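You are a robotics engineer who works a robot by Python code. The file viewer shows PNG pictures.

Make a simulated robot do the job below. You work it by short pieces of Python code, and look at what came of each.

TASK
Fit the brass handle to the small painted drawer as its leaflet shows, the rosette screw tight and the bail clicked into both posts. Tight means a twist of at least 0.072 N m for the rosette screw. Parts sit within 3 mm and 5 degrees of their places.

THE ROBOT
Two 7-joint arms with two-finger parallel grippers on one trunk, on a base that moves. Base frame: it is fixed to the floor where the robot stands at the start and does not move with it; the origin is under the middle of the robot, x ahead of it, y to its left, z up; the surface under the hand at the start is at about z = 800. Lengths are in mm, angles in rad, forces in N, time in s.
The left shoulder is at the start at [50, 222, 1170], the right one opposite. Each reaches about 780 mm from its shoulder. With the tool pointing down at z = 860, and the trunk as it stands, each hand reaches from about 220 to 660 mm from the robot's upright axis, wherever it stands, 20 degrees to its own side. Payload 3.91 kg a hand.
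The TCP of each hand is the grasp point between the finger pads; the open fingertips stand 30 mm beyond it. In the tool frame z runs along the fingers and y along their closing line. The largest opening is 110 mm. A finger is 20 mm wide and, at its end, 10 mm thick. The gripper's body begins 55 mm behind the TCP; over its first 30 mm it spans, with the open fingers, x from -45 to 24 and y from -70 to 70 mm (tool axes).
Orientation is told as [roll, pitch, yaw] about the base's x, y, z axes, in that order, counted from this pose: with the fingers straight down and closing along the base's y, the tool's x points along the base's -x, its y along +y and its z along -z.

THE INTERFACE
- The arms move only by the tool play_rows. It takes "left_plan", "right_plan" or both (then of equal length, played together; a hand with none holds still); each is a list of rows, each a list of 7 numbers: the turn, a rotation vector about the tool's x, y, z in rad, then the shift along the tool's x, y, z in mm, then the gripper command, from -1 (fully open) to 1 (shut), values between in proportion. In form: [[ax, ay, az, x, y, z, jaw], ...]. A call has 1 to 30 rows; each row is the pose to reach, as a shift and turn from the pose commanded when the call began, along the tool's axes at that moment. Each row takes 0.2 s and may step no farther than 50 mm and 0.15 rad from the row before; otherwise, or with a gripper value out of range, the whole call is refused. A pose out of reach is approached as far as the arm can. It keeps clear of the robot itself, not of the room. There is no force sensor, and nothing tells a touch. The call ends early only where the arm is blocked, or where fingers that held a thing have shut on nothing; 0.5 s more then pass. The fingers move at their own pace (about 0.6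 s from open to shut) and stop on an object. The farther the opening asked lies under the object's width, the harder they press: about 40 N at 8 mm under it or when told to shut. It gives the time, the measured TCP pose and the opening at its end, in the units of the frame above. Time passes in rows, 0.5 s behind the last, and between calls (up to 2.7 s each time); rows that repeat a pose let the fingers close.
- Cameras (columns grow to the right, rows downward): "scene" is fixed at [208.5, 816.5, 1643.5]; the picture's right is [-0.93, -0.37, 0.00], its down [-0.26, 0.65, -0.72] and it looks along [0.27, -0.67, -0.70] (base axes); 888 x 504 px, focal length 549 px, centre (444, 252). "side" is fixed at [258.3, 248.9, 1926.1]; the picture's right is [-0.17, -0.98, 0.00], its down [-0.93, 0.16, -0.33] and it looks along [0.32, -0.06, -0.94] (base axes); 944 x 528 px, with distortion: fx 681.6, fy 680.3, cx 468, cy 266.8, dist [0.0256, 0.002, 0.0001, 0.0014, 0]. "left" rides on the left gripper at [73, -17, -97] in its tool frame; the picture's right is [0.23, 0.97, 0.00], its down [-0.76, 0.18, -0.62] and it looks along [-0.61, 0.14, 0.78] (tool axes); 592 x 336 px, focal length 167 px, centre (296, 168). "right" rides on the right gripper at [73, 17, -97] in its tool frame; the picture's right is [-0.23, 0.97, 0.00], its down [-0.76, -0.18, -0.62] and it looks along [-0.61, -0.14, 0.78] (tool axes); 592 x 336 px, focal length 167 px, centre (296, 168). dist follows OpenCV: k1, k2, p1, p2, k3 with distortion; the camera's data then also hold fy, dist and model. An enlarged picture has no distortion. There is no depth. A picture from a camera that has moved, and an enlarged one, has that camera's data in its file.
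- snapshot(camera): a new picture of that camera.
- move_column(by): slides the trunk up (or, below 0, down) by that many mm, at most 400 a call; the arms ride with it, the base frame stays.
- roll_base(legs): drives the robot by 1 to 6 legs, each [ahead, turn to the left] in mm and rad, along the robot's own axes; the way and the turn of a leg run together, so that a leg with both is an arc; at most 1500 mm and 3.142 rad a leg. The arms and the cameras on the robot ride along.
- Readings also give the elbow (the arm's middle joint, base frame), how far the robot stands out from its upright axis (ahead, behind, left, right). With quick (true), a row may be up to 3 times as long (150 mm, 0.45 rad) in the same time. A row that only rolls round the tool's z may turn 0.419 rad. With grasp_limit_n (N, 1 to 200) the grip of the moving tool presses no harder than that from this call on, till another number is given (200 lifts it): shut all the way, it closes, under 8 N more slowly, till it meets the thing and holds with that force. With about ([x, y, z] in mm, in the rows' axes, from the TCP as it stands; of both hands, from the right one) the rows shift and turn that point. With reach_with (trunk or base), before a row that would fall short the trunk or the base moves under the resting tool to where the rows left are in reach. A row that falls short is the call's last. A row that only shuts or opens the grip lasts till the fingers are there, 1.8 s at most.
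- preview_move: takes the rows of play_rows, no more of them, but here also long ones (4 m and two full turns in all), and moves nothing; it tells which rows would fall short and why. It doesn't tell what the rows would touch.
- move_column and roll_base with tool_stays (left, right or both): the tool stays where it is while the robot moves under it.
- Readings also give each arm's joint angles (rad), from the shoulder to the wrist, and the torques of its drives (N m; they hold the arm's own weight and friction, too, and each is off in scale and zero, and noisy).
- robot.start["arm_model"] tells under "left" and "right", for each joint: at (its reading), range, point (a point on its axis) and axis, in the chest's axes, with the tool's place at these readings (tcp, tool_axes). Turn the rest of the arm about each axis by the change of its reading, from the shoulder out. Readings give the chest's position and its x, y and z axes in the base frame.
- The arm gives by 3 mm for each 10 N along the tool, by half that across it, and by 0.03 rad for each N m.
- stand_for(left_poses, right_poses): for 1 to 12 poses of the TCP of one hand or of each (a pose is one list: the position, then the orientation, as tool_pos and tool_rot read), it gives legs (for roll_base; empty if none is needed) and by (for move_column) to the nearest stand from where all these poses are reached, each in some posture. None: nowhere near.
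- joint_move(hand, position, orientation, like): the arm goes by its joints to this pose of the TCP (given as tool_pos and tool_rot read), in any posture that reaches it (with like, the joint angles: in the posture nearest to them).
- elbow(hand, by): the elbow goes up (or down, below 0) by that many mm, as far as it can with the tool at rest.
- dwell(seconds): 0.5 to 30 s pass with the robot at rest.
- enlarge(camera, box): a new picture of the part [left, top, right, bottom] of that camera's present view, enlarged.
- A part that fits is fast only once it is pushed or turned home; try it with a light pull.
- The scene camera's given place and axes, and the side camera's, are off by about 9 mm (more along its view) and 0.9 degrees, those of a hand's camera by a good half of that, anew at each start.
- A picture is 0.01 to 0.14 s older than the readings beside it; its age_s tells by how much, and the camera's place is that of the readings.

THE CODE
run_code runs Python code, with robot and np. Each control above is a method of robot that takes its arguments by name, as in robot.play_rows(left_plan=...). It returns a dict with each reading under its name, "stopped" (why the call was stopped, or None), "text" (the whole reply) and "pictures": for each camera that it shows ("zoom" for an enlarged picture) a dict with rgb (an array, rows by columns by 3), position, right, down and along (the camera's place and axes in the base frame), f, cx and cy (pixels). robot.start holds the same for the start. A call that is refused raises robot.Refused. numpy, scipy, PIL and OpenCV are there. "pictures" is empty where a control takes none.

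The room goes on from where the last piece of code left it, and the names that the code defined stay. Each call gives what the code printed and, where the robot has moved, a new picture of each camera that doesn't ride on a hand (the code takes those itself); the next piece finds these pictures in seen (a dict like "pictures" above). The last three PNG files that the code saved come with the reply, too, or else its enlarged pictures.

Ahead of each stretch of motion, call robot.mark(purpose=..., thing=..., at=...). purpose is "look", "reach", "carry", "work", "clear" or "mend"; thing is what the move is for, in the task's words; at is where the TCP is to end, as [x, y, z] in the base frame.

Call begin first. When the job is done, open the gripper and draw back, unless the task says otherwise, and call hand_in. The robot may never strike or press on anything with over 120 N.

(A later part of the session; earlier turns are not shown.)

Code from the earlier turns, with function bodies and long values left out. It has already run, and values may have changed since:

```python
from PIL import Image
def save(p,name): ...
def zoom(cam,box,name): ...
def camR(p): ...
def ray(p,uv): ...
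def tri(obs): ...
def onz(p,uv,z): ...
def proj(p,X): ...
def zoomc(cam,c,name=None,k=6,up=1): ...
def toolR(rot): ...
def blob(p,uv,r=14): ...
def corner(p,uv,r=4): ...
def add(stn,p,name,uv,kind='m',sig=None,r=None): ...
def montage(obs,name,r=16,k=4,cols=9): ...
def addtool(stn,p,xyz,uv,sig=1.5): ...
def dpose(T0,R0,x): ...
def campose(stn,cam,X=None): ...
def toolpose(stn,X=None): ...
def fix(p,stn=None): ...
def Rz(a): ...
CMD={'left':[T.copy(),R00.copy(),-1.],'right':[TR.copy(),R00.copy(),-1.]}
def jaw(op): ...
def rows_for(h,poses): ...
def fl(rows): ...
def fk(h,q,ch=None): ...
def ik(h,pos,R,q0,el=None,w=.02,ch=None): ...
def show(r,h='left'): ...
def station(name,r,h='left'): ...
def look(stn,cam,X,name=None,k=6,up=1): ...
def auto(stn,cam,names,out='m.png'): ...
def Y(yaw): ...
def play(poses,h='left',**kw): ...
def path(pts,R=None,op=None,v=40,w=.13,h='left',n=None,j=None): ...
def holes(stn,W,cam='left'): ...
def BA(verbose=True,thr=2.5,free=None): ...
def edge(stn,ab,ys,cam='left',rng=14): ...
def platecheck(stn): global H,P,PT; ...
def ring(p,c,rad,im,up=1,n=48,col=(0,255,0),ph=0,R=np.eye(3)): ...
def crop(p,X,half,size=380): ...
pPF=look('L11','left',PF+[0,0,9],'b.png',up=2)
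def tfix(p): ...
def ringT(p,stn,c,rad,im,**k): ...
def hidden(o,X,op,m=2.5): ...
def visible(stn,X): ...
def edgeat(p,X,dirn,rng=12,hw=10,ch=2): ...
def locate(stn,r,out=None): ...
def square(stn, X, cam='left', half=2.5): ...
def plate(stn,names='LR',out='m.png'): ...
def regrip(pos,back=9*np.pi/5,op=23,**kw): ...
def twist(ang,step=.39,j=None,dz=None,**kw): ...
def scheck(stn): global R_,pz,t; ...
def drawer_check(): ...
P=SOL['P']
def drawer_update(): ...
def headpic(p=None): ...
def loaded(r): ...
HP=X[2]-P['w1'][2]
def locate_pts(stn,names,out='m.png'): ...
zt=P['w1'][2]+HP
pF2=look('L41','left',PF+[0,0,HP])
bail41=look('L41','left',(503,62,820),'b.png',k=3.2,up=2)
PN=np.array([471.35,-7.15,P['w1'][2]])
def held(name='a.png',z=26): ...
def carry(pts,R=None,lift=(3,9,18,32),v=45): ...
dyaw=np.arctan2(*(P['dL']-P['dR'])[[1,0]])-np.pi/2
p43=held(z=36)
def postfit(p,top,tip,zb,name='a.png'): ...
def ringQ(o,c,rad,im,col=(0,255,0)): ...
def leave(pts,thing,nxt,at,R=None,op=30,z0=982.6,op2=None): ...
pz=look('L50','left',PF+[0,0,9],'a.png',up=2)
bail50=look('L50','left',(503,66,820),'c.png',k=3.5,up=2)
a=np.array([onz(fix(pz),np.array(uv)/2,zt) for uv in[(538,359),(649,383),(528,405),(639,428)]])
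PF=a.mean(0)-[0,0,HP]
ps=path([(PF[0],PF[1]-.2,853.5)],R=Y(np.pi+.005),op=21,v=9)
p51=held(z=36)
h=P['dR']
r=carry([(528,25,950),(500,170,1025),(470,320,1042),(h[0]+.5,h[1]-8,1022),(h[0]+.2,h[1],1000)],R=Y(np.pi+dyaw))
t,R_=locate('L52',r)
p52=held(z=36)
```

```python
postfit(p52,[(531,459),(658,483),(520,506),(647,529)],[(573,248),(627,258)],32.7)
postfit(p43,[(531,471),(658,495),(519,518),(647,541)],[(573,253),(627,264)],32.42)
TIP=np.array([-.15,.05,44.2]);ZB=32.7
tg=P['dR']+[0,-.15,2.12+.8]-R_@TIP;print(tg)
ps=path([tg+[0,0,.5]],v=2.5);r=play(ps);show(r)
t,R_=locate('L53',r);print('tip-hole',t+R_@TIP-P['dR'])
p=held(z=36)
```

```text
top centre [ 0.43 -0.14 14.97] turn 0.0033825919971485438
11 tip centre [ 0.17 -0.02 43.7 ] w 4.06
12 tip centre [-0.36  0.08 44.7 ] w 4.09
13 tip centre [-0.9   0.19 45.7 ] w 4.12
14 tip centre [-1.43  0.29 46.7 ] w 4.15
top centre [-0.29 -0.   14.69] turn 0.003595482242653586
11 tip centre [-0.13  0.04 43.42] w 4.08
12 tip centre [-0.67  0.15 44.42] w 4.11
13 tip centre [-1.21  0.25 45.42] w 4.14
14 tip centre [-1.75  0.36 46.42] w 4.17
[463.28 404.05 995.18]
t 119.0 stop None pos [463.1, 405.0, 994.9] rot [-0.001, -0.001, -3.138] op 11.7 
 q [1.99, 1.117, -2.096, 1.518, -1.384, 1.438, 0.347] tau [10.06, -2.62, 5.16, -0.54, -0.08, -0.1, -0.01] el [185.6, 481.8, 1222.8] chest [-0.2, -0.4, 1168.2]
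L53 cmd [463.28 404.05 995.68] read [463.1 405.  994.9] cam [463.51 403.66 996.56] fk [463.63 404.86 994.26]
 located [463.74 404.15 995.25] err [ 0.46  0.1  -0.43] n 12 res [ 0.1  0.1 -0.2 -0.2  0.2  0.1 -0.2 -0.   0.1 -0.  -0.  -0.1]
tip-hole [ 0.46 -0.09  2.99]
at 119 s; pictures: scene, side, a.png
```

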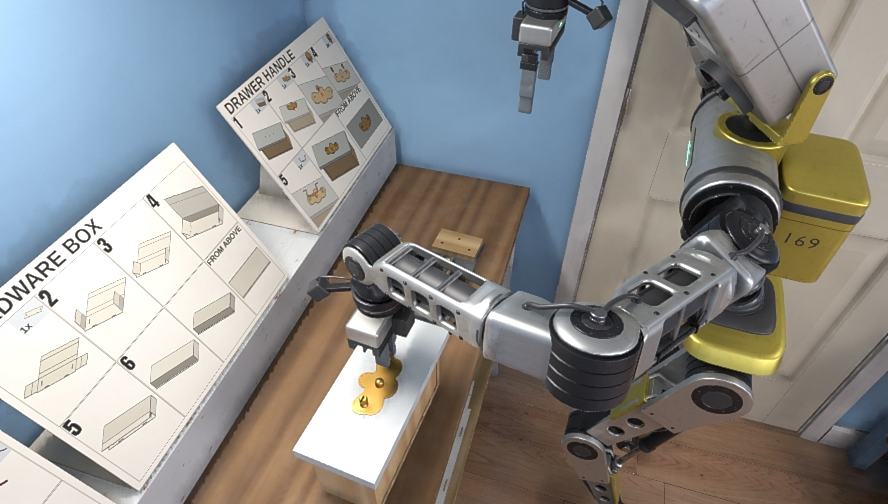

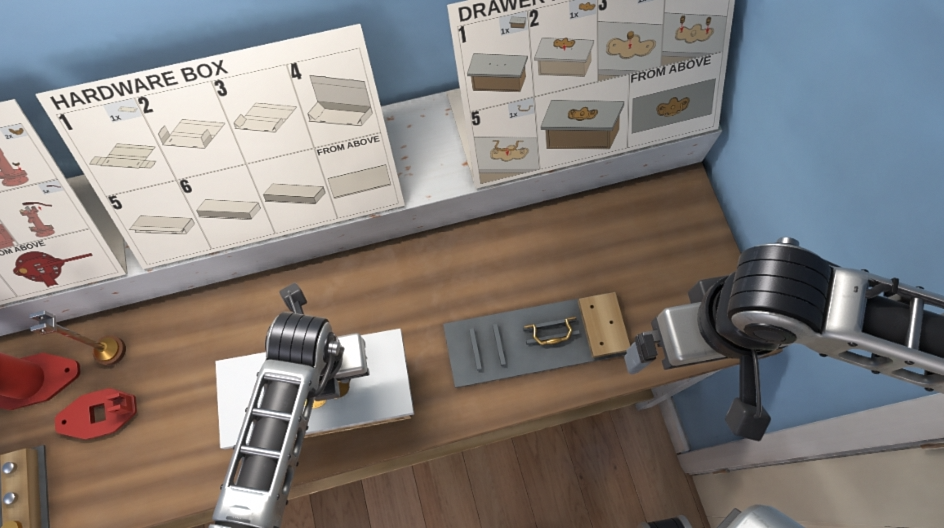

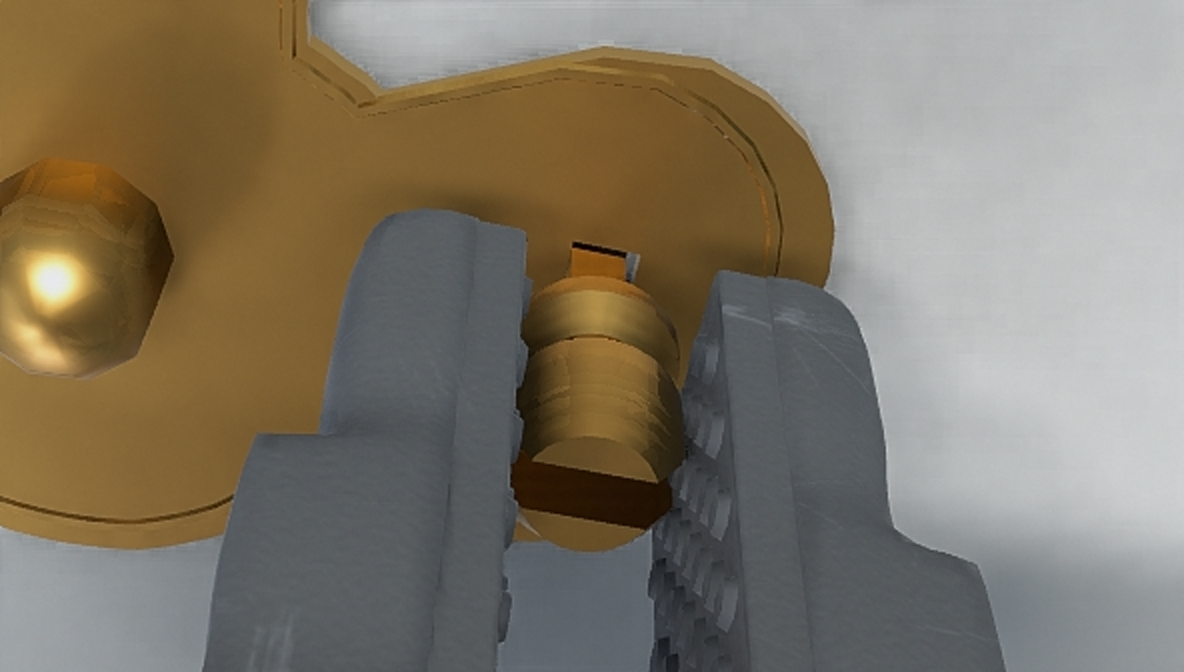

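```python
c,Rc,j=CMD['left'];c=c+[-.35,0,0]
r=play([(c+[0,y,-d],Rc,j) for y,d in((-.1,.4),(-.1,1.4),(0,2.5),(.2,3.5),(.2,4.5),(.2,5.5))]);show(r)
t,R_=locate('L54',r);print('tip-hole',t+R_@TIP-P['dR'])
p=held(z=36)
```

```text
t 120.4 stop None pos [462.2, 404.0, 992.2] rot [-0.002, 0.004, -3.138] op 11.7 
 q [1.986, 1.122, -2.096, 1.529, -1.391, 1.429, 0.353] tau [8.35, -1.76, 3.81, 0.02, 0.18, 0.43, -0.02] el [185.9, 480.9, 1218.8] chest [-0.2, -0.6, 1168.3]
L54 cmd [462.93 404.25 990.18] read [462.2 404.  992.2] cam [463.81 404.33 993.17] fk [462.78 403.74 991.73]
 located [462.99 403.51 993.01] err [ 0.05 -0.74  2.84] n 12 res [ 0.2  0.2 -0.1 -0.3  0.1  0.1 -0.1  0.1 -0.  -0.1 -0.   0.1]
tip-hole [-0.09 -0.65  0.76]
at 120 s; pictures: scene, side, a.png
```

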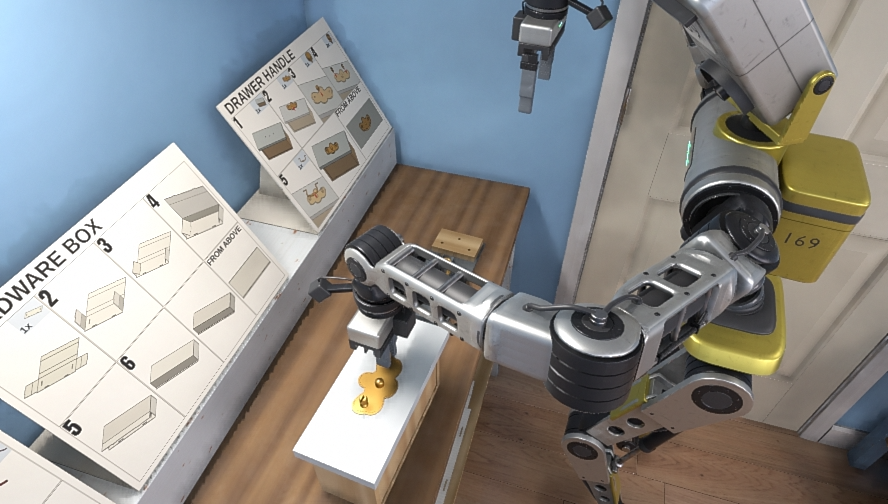

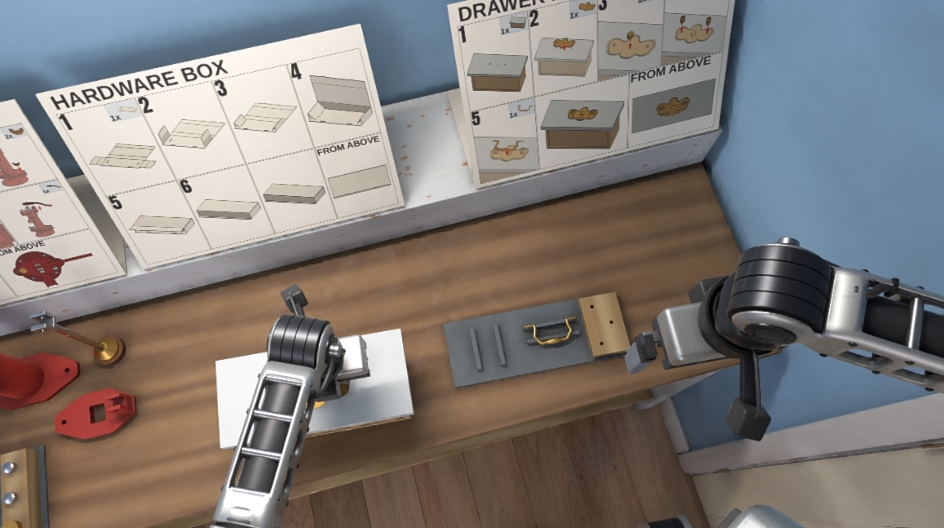

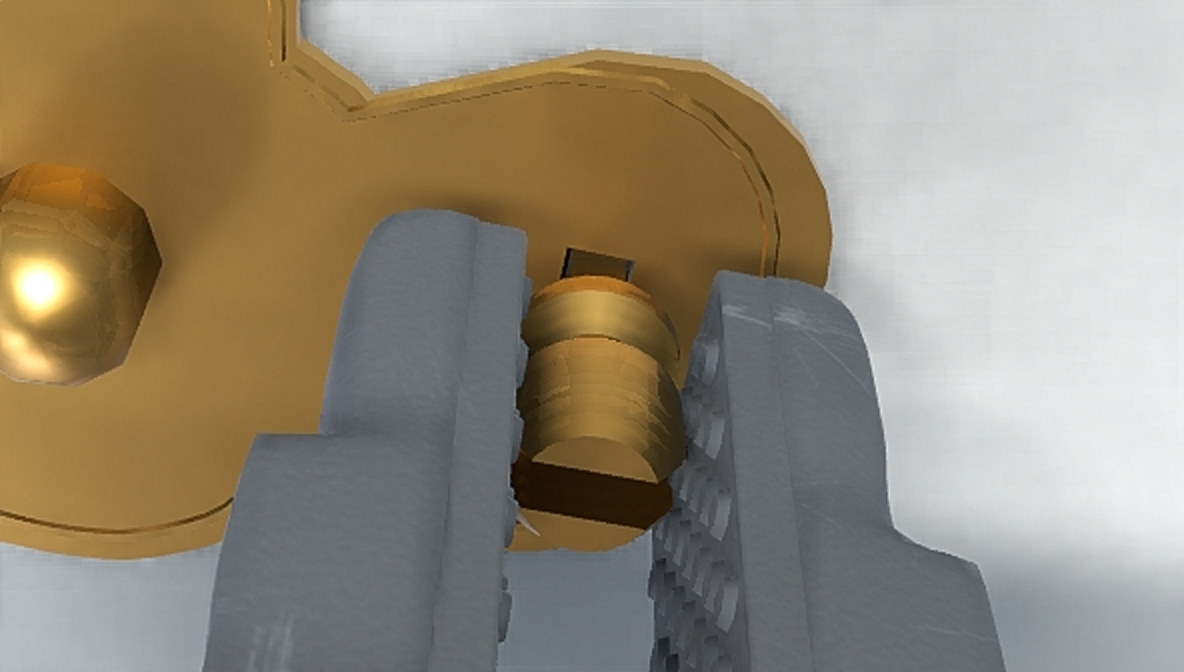

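```python
TIP=np.array([-.5,.1,44.95]);ZB=33.45
c,Rc,j=CMD['left']
r=play([(np.array(p_),Rc,j) for p_ in((463.1,404.25,992.3),(463.35,404.3,993.1),(463.35,404.3,992.5),(463.35,404.3,991.5),(463.35,404.3,990.7))]);show(r)
t,R_=locate('L55',r);print('tip-hole',t+R_@TIP-P['dR'])
p=held(z=36)
```

```text
t 121.5 stop None pos [462.5, 404.2, 992.1] rot [-0.002, 0.003, -3.136] op 11.7 
 q [1.983, 1.119, -2.094, 1.524, -1.388, 1.431, 0.349] tau [7.93, -3.15, 4.16, -0.55, 0.0, -0.1, 0.04] el [184.6, 482.1, 1221.3] chest [-0.4, -0.6, 1168.3]
L55 cmd [463.35 404.3  990.7 ] read [462.5 404.2 992.1] cam [461.95 404.82 994.15] fk [463.01 403.55 991.58]
 located [463.23 403.64 992.9 ] err [-0.12 -0.66  2.2 ] n 12 res [ 0.1  0.2 -0.2 -0.3 -0.1  0.1  0.   0.2  0.   0.  -0.  -0.1]
tip-hole [-0.33 -0.62 -0.11]
at 122 s; pictures: scene, side, a.png
```

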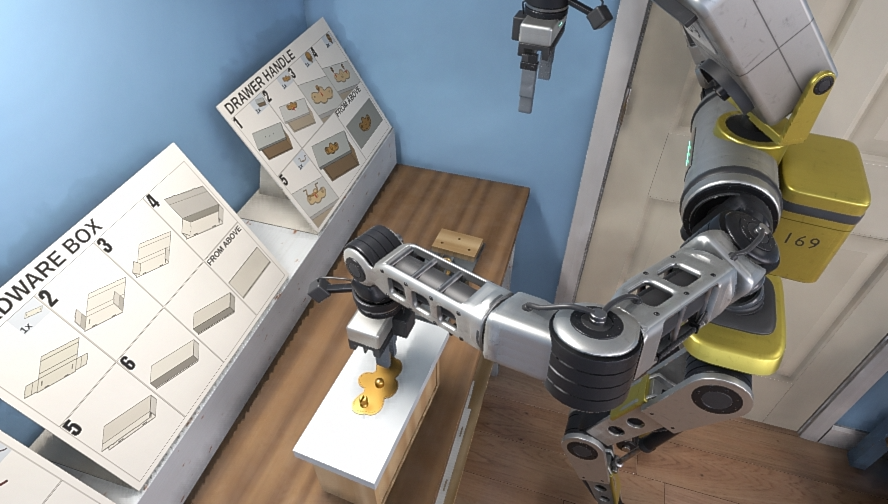

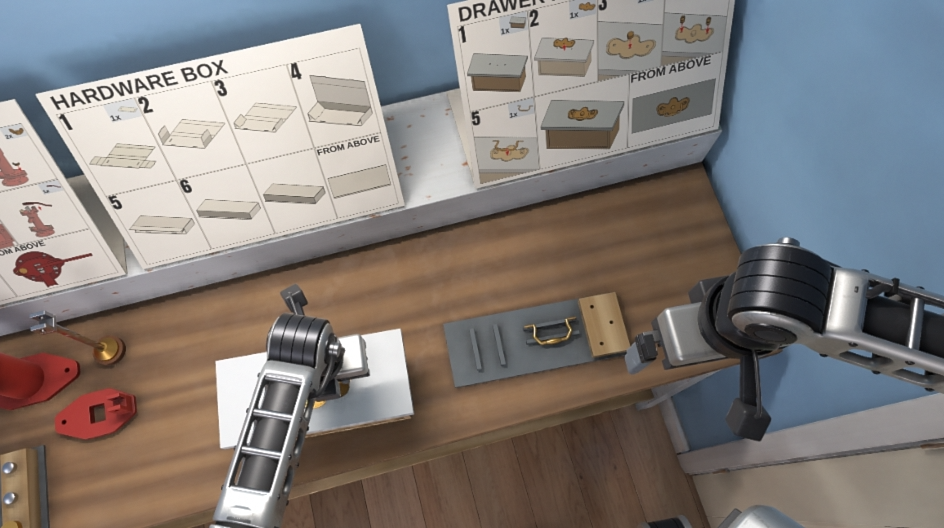

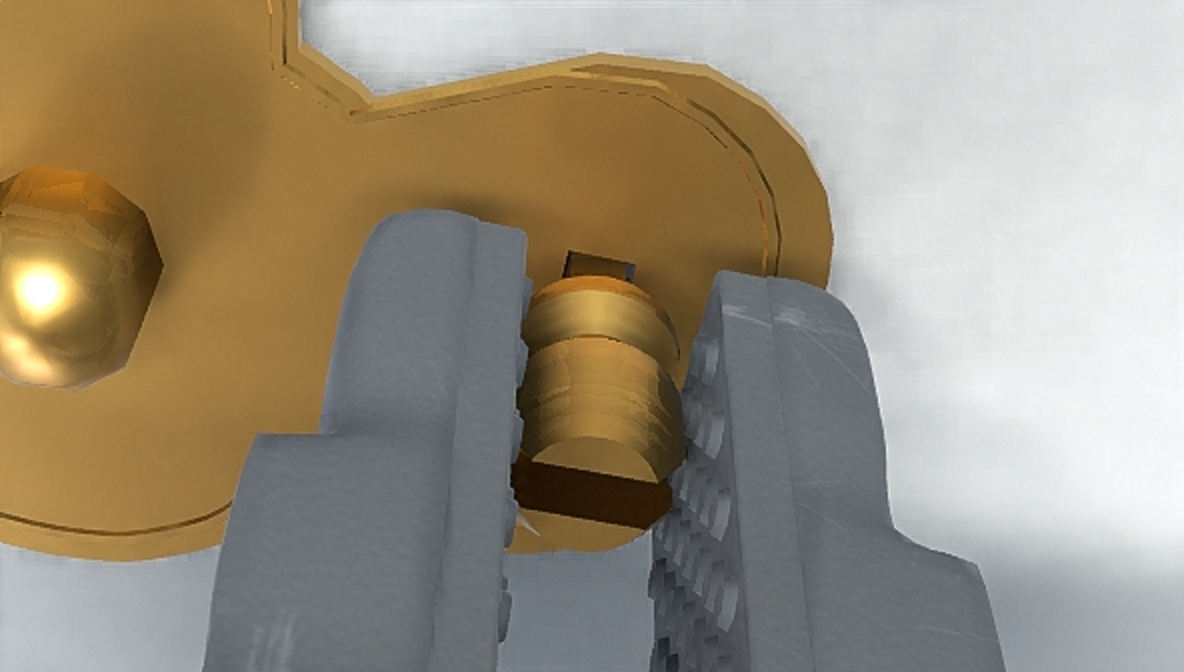

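```python
c,Rc,j=CMD['left']
r=play([(np.array(p_),Rc,j) for p_ in((463.5,404.7,992.8),(463.55,405.0,993.3),(463.55,405.0,993.0),(463.55,404.9,992.2),(463.55,404.7,991.2))]);show(r)
t,R_=locate('L56',r);print('tip-hole',t+R_@TIP-P['dR'])
p=held(z=36)
```

```text
t 122.8 stop None pos [462.6, 404.7, 991.1] rot [0.0, 0.001, -3.136] op 11.7 
 q [1.979, 1.117, -2.093, 1.52, -1.386, 1.431, 0.346] tau [10.65, -2.28, 4.75, -0.87, -0.29, 0.0, 0.06] el [188.5, 479.2, 1219.4] chest [-0.1, -0.4, 1168.2]
L56 cmd [463.55 404.7  991.2 ] read [462.6 404.7 991.1] cam [464.34 404.62 992.77] fk [463.5  403.77 990.49]
 located [463.62 404.14 991.78] err [ 0.07 -0.56  0.58] n 12 res [ 0.3  0.2 -0.1 -0.3 -0.   0.   0.   0.1 -0.  -0.   0.  -0. ]
tip-hole [-0.03 -0.17 -1.23]
at 123 s; pictures: scene, side, a.png
```

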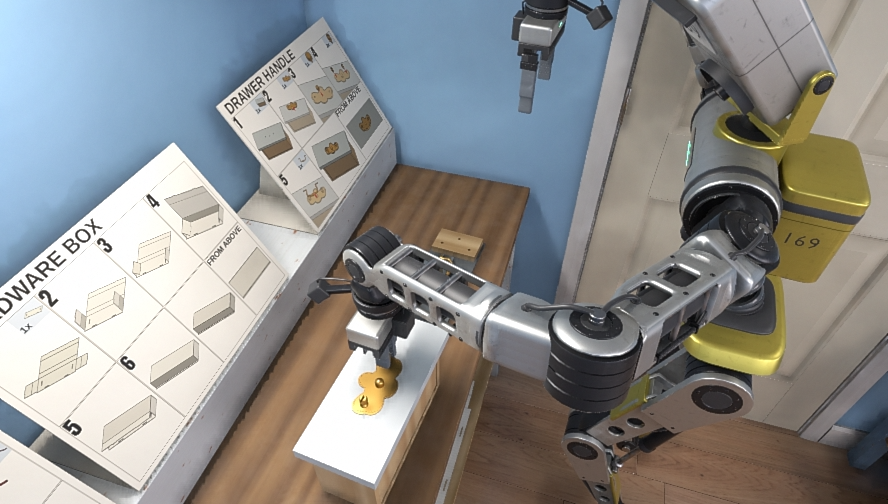

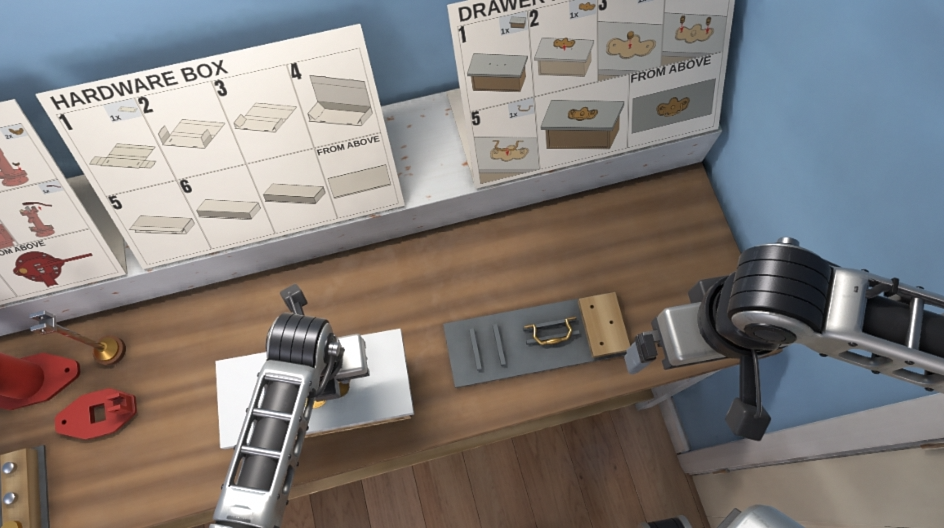

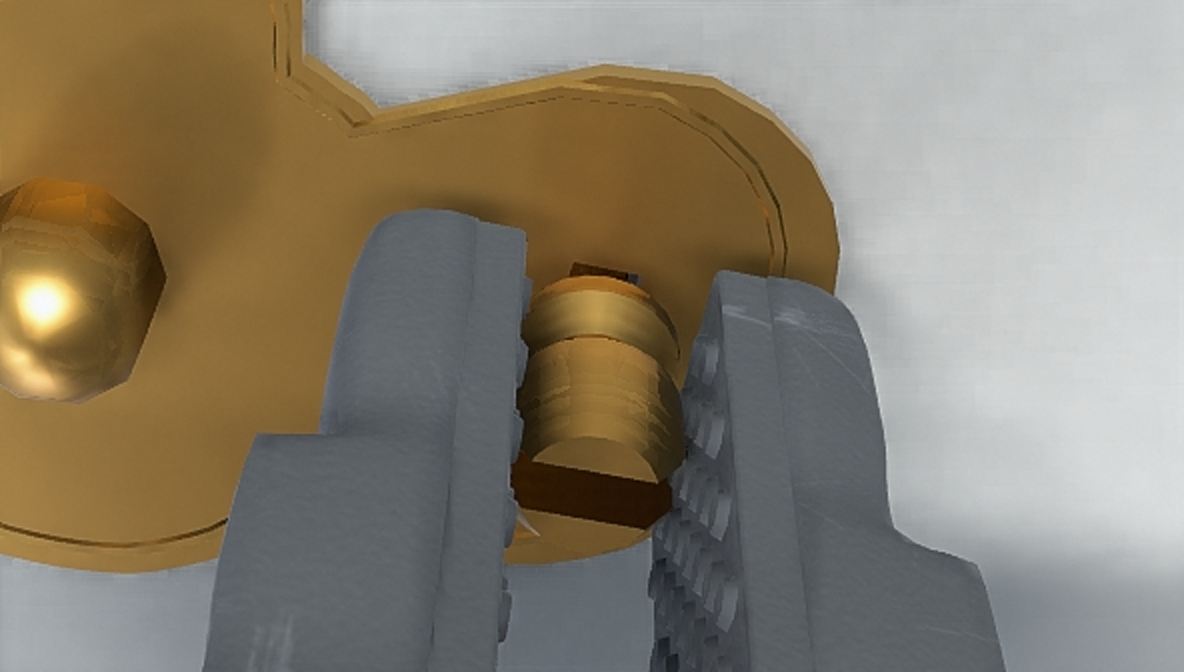

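```python
c,Rc,j=CMD['left'];xy=[463.5,404.35]
robot.mark(purpose='work',thing='the second post',at=[*xy,983.4])
r=play([(np.r_[xy,z],Rc,j) for z in(989.5,987.5,985.5,983.5,981.5,979.5,977.5)]);show(r)
t,R_=locate('L57',r);print('tip-hole',t+R_@TIP-P['dR'],'gap',t[2]-ZB-P['qC'][2]);p=held('b.png',z=36)
zseat=t[2]
if t[2]-ZB-P['qC'][2]<.4:
    r=play([(np.r_[xy,z],Rc,j) for z in(980.5,zseat-.3,zseat+1.1)]);show(r)
    t,R_=locate('L58',r);print('gap',t[2]-ZB-P['qC'][2]);p=held(z=36);drawer_check()
```

```text
t 124.3 stop None pos [463.7, 405.2, 983.5] rot [-0.002, 0.004, -3.136] op 11.7 
 q [1.958, 1.117, -2.094, 1.52, -1.396, 1.408, 0.347] tau [5.63, -1.68, 2.6, -0.33, -0.1, -0.45, -0.04] el [193.0, 481.4, 1217.7] chest [-0.3, -0.2, 1171.1]
L57 cmd [463.5  404.35 977.5 ] read [463.7 405.2 983.5] cam [464.35 403.21 984.95] fk [464.03 404.4  984.41]
 located [464.02 403.96 983.82] err [ 0.52 -0.39  6.32] n 7 res [ 0.   0.  -0.1  0.  -0.   0.   0.1]
tip-hole [ 0.53 -0.28 -9.19] gap 0.19778357236930333
t 125.1 stop None pos [463.8, 405.3, 983.5] rot [0.0, 0.001, -3.136] op 11.7 
 q [1.96, 1.119, -2.091, 1.524, -1.395, 1.414, 0.349] tau [12.3, -2.26, 6.34, -0.74, -0.07, 0.21, 0.01] el [189.3, 481.9, 1215.5] chest [0.5, 0.7, 1169.6]
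L58 cmd [463.5  404.35 984.92] read [463.8 405.3 983.5] cam [463.55 403.91 986.06] fk [463.81 404.56 984.28]
 located [463.74 403.98 983.81] err [ 0.24 -0.37 -1.12] n 7 res [-0.   0.  -0.1  0.2  0.1 -0.1  0. ]
gap 0.18127473973981978
  side c2 [-0.03  0.01]  side c3 [-0.12 -0.03]  scene c1 [0.02 0.04]  scene c4 [-0.07  0.02]
at 125 s; pictures: scene, side, b.png, a.png
```

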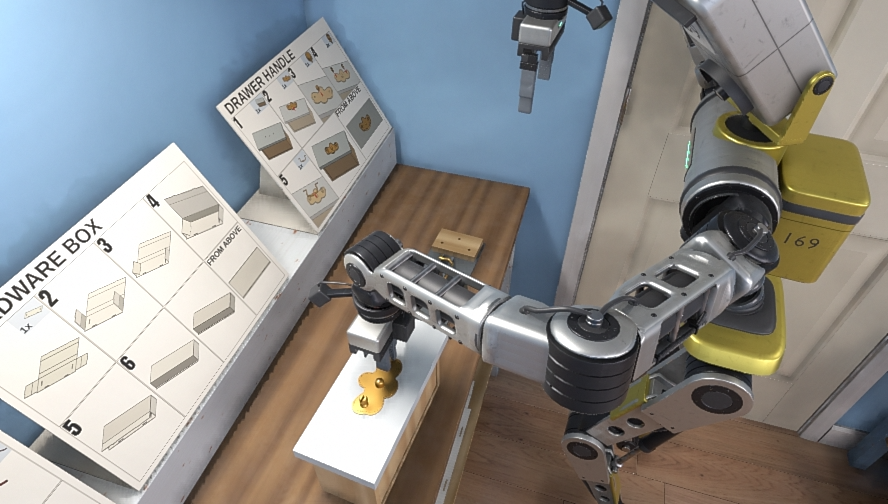

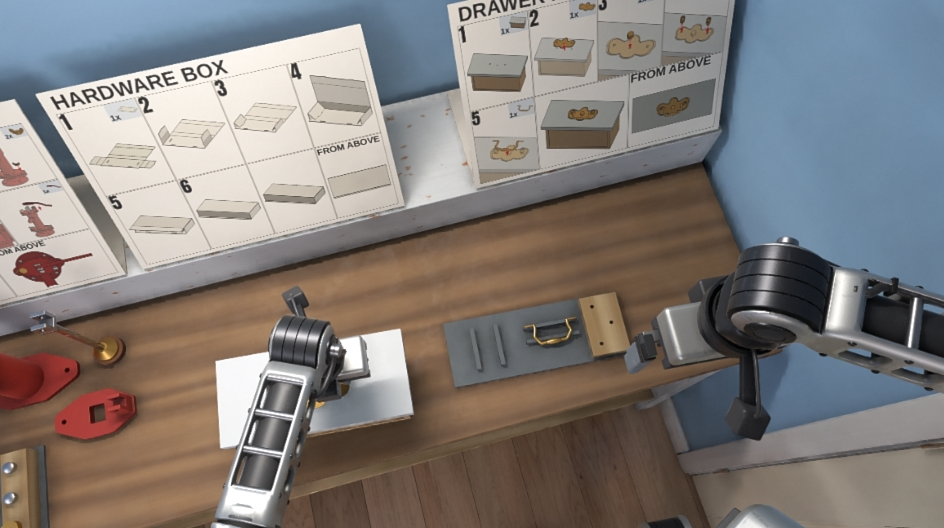

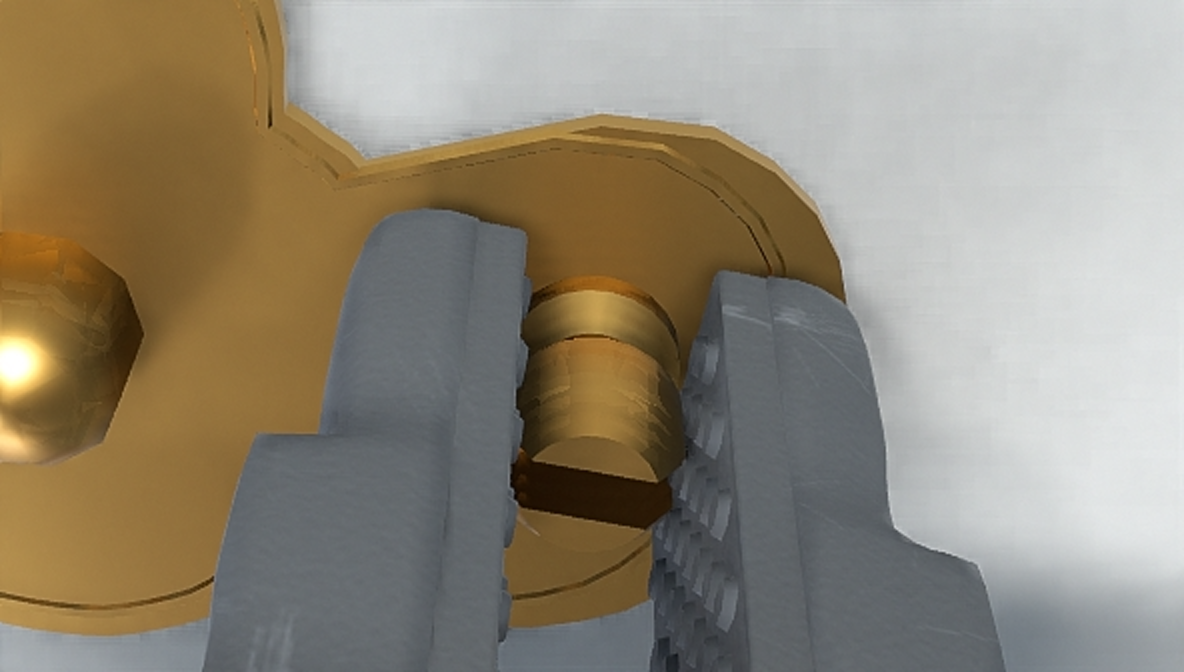

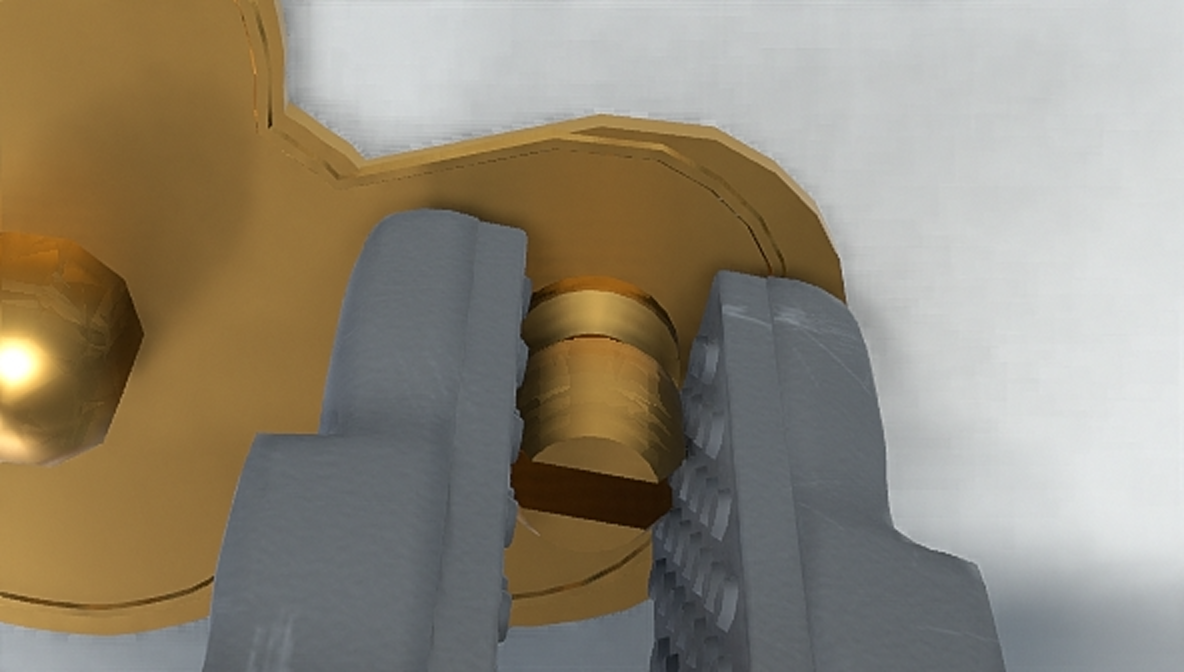

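```python
BL={}
for n,(a,b) in dict(Lend=((49,20),(196,158)),Lroot=((226,66),(337,184)),L1=((248,152),(347,245)),L2=((251,268),(345,310)),L3=((363,393),(431,380)),bL=((442,408),(496,391)),bR=((641,450),(663,417)),R3=((724,467),(731,426)),R2=((792,394),(790,388)),R1=((768,294),(770,327)),Rroot=((767,206),(768,266)),Rend=((911,242),(887,289)),rail2a=((154,250),(260,282)),rail2b=((164,300),(267,314))).items():
    X,e=tri([(fix(bail41),np.array(a)/2),(fix(bail50),np.array(b)/2)]);BL[n]=X;print(n,X,e)
q=fix(bail41)
def dia(a,b,X): return np.linalg.norm(ray(q,np.array(a)/2)[1]-ray(q,np.array(b)/2)[1])*np.linalg.norm(X-q['position'])
print('pin',dia((911,228),(910,257),BL['Rend']),'wire',dia((746,240),(789,240),BL['R1']),'bulge',dia((550,390),(535,468),(BL['bL']+BL['bR'])/2))
# slot floor of a post
print('floor',tri([(fix(pPF),np.array((556,241))/2),(fix(pF2),proj(fix(pF2),PF+[1.9,5.8,9]))])[0]-PF)
ims=[]
for p in(pPF,):
    o=crop(p,PF+[0,0,9],11,700);im=o['rgb'].copy()
    for h,col in((8,(255,0,0)),(10,(0,255,0)),(12,(0,0,255))): ring(o,PF+[-.1,-.1,h],6.2,im,col=col)
    ims.append(im)
Image.fromarray(np.hstack(ims)).save('a.png')
look(None,'scene',P['dL']+[0,0,10],'b.png',k=16)
zoom('side',[555,95,600,120],'c.png');
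```

```text
Lend [520.63 113.13 821.44] [0.2 0.2]
Lroot [520.77  96.47 821.3 ] [0.3 0.3]
L1 [513.92  94.58 824.48] [0.02 0.02]
L2 [501.84  98.26 822.4 ] [0.11 0.11]
L3 [489.41  90.39 818.9 ] [0.12 0.12]
bL [490.04  80.77 819.57] [0.04 0.04]
bR [490.5   56.67 819.35] [0.03 0.03]
R3 [490.52  46.59 818.62] [0.14 0.14]
R2 [502.64  37.24 822.77] [0.02 0.02]
R1 [513.01  40.19 823.62] [0.07 0.07]
Rroot [521.28  41.15 821.37] [0.02 0.02]
Rend [521.63  24.92 821.87] [0.05 0.05]
rail2a [499.4  113.14 816.  ] [0.04 0.04]
rail2b [494.01 113.46 816.09] [0.12 0.12]
pin 2.8116962936116154 wire 4.69631040706915 bulge 9.700486142477255
floor [ 1.77  5.99 10.11]
at 125 s; pictures: a.png, b.png, c.png
```

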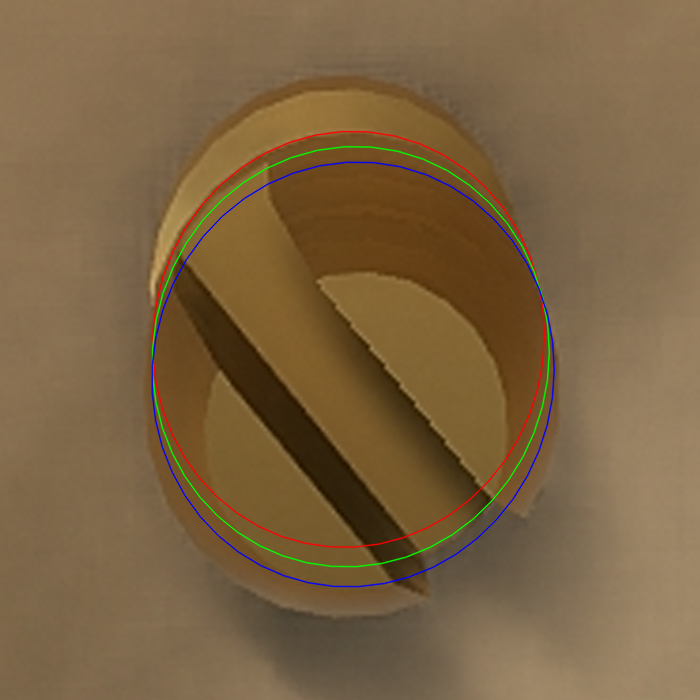

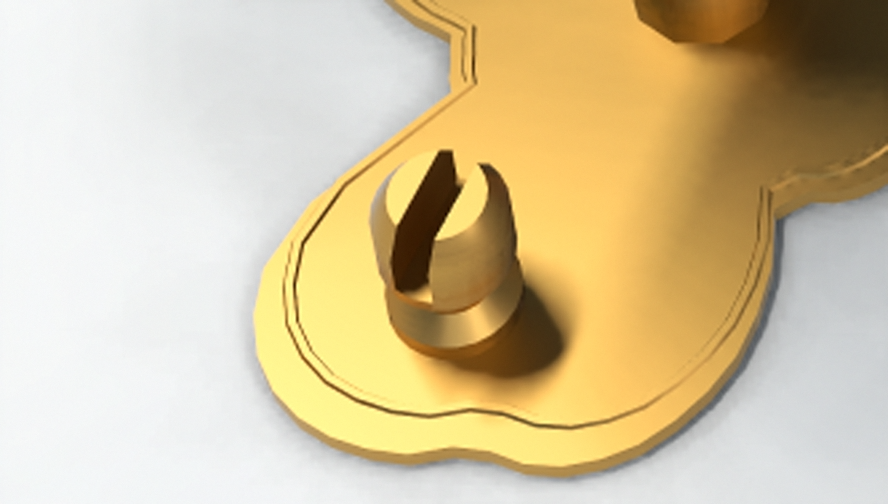

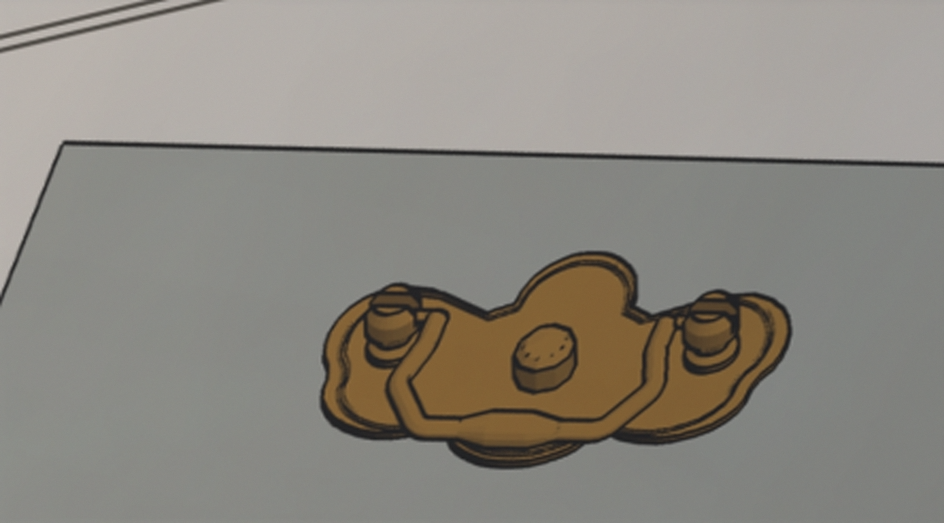

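```python
G=(BL['bL']+BL['bR'])/2;byaw=np.arctan2(*(BL['Lend']-BL['Rend'])[[1,0]]);print(G,byaw)
r=leave([(466,370,1036),(475,260,1025),(486,140,965),(G[0],G[1]+5,895),(G[0],G[1],866)],'the second post','the bail',(G[0],G[1],848.5),R=Y(byaw),z0=983.7,op=26,op2=24);show(r)
station('L59',r)
za=look('L59','left',G+[10,-15,0],'a.png',k=2,up=2)
zs=look(None,'scene',G+[8,0,5],'b.png',k=10)
drawer_update()
zs2=look(None,'scene',P['dC']+[5,0,10],'c.png',k=8.5)
```

```text
[490.27  68.72 819.46] 1.5820944187131627
14 every row is in reach
t 129.6 stop None pos [490.3, 69.8, 865.4] rot [0.006, -0.002, 1.585] op 23.4 
 q [1.59, 0.284, -1.997, 1.358, -1.452, 1.168, -0.513] tau [14.25, 0.7, 4.6, -0.19, -0.11, 0.05, 0.06] el [339.0, 285.8, 1166.7] chest [0.3, 0.5, 1169.7]
L59 cmd [490.27  68.72 866.  ] read [490.3  69.8 865.4] cam [490.64  68.71 866.25] fk [490.21  68.9  865.26]
 drawer moved [0.29 0.59] deg -0.21 res 0.05
at 130 s; pictures: scene, side, a.png, b.png, c.png
```

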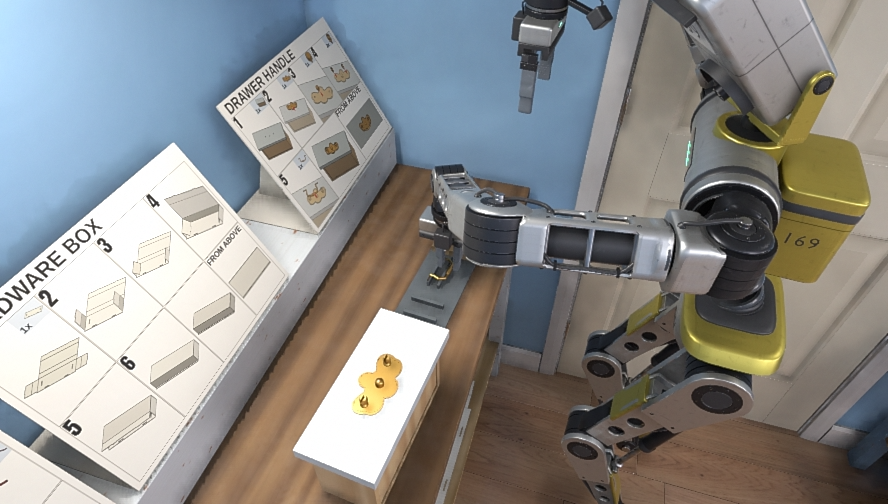

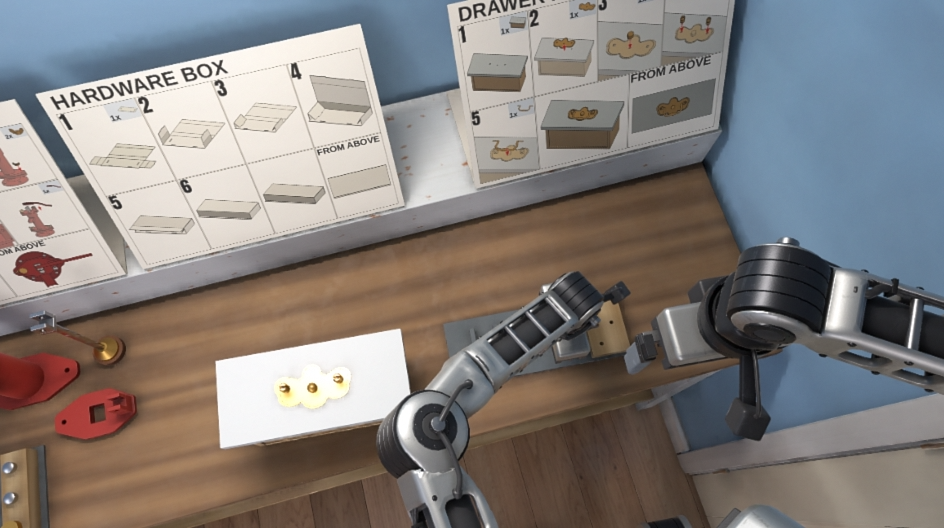

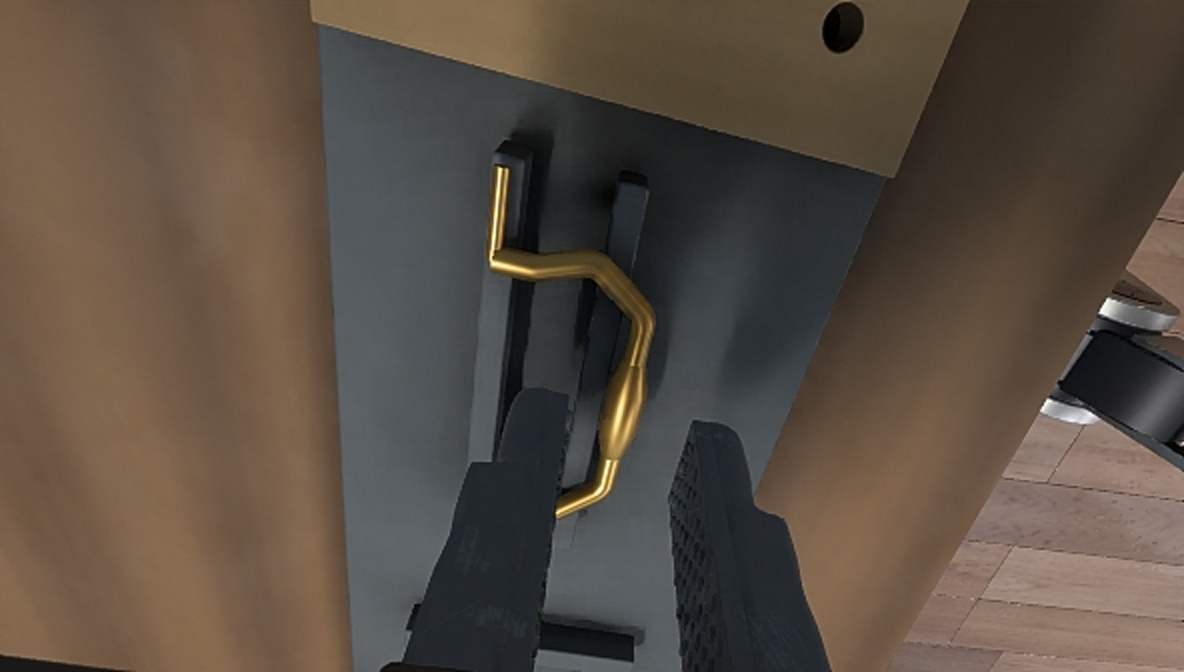

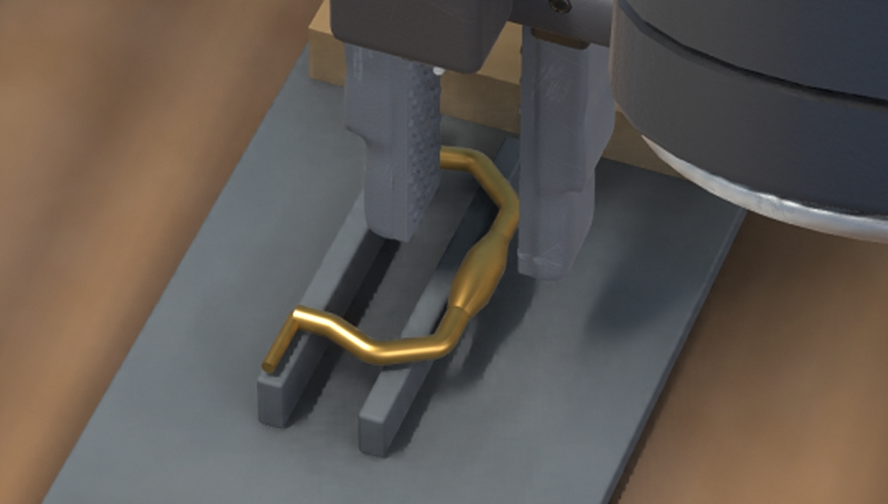

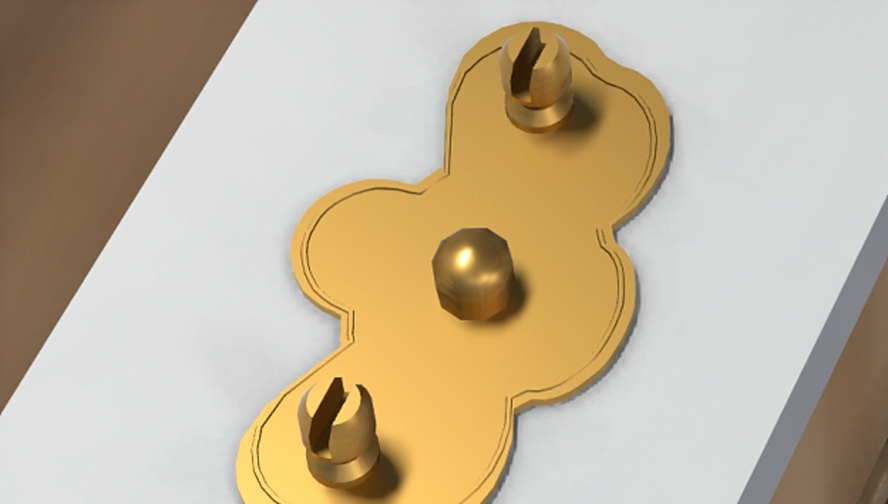

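```python
t,R_=locate_pts('L59',['w1','w2','hN'],out=None)
for n,uv,a,b in(('bR',(637,366),(641,450),(663,417)),('bL',(612,459),(442,408),(496,391)),('Rend',(503,167),(911,242),(887,289))):
    print(n,*tri([(fix(za),np.array(uv)/2),(fix(bail41),np.array(a)/2),(fix(bail50),np.array(b)/2)]))
print('rail2',*tri([(fix(za),np.array((649,188))/2),(fix(bail41),np.array((906,468))/2),(fix(p51,'L51'),np.array((137,660))/2)]))
ims=[]
for cam in('scene','side'):
    row=[]
    for n in('dL','dC','dR'):
        X=P[n]+[0,0,2.12];p=look(None,cam,X+[0,0,9],k=8);o=crop(p,X+[0,0,9],14,360);im=o['rgb'].copy()
        if n=='dC': ring(o,X,7,im);ring(o,X+[0,0,7.7],7,im)
        else: ring(o,X,6.2,im);ring(o,X+[0,0,HP],4.5,im)
        row.append(im)
    ims.append(np.hstack(row))
Image.fromarray(np.vstack(ims)).save('a.png')
```

```text
located [490.41  68.24 865.42] err [ 0.14 -0.48 -0.58] res [-0.2  0.2 -1.3 -0.5  1.5  0.2]
bR [489.77  57.12 818.3 ] [0.29 0.33 0.16]
bL [489.96  80.87 819.48] [0.1  0.05 0.09]
Rend [521.64  24.93 821.89] [0.02 0.04 0.06]
rail2 [495.33  23.26 816.3 ] [0.12 0.25 0.2 ]
at 130 s; pictures: a.png
```

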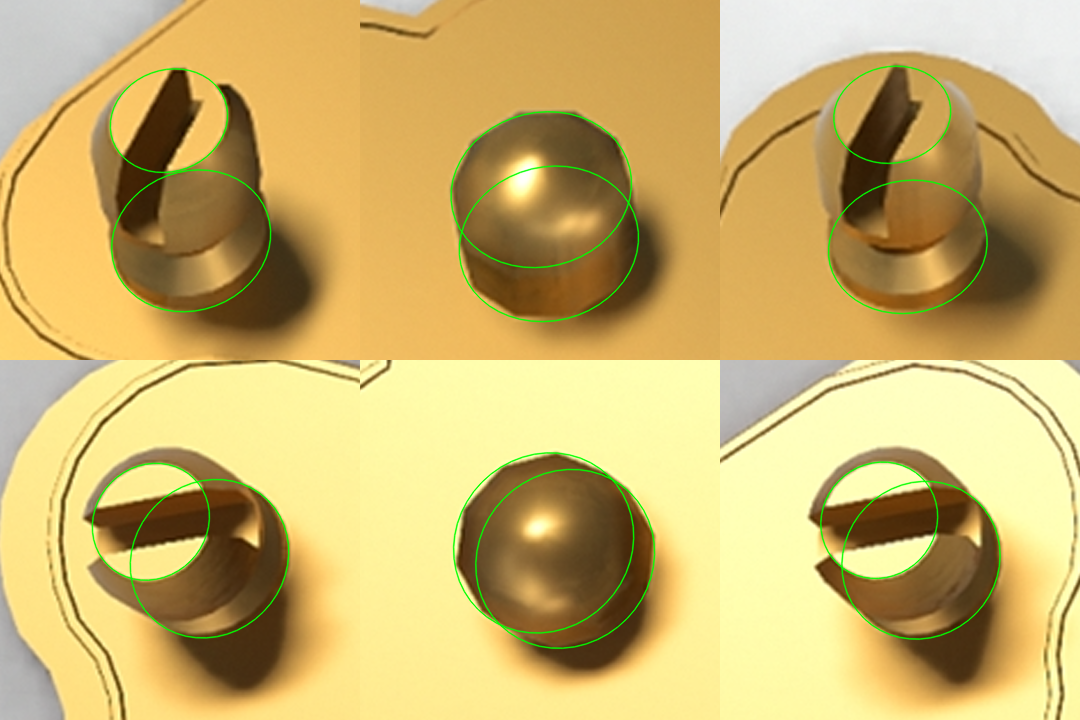

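```python
G=np.array([490.0,69.0,819.0])
ps=path([(G[0],G[1]+.1,847.2)],op=18,v=7);r=play(ps);show(r)
station('L60',r);t,R_=locate_pts('L60',['w1','w2','hN'],out=None);print('grip in tool',R_.T@(G-t))
za=look('L60','left',G+[12,-12,0],'a.png',k=3.3,up=2)
zs=look(None,'scene',G+[8,0,5],'b.png',k=12)
```

```text
t 130.8 stop None pos [489.0, 69.7, 847.3] rot [0.004, -0.002, 1.585] op 18.3 
 q [1.557, 0.276, -2.009, 1.337, -1.473, 1.141, -0.515] tau [12.59, -0.14, 4.19, -0.75, 0.0, 0.01, -0.01] el [339.2, 288.3, 1159.2] chest [0.0, 0.6, 1169.8]
L60 cmd [490.   69.1 847.2] read [489.   69.7 847.3] cam [489.22  69.06 848.94] fk [489.8   70.08 848.33]
 located [489.88  69.19 848.32] err [-0.12  0.09  1.12] res [-0.2  0.1 -2.1 -0.2  2.   0. ]
grip in tool [ 0.24 -0.21 29.32]
at 131 s; pictures: scene, side, a.png, b.png
```

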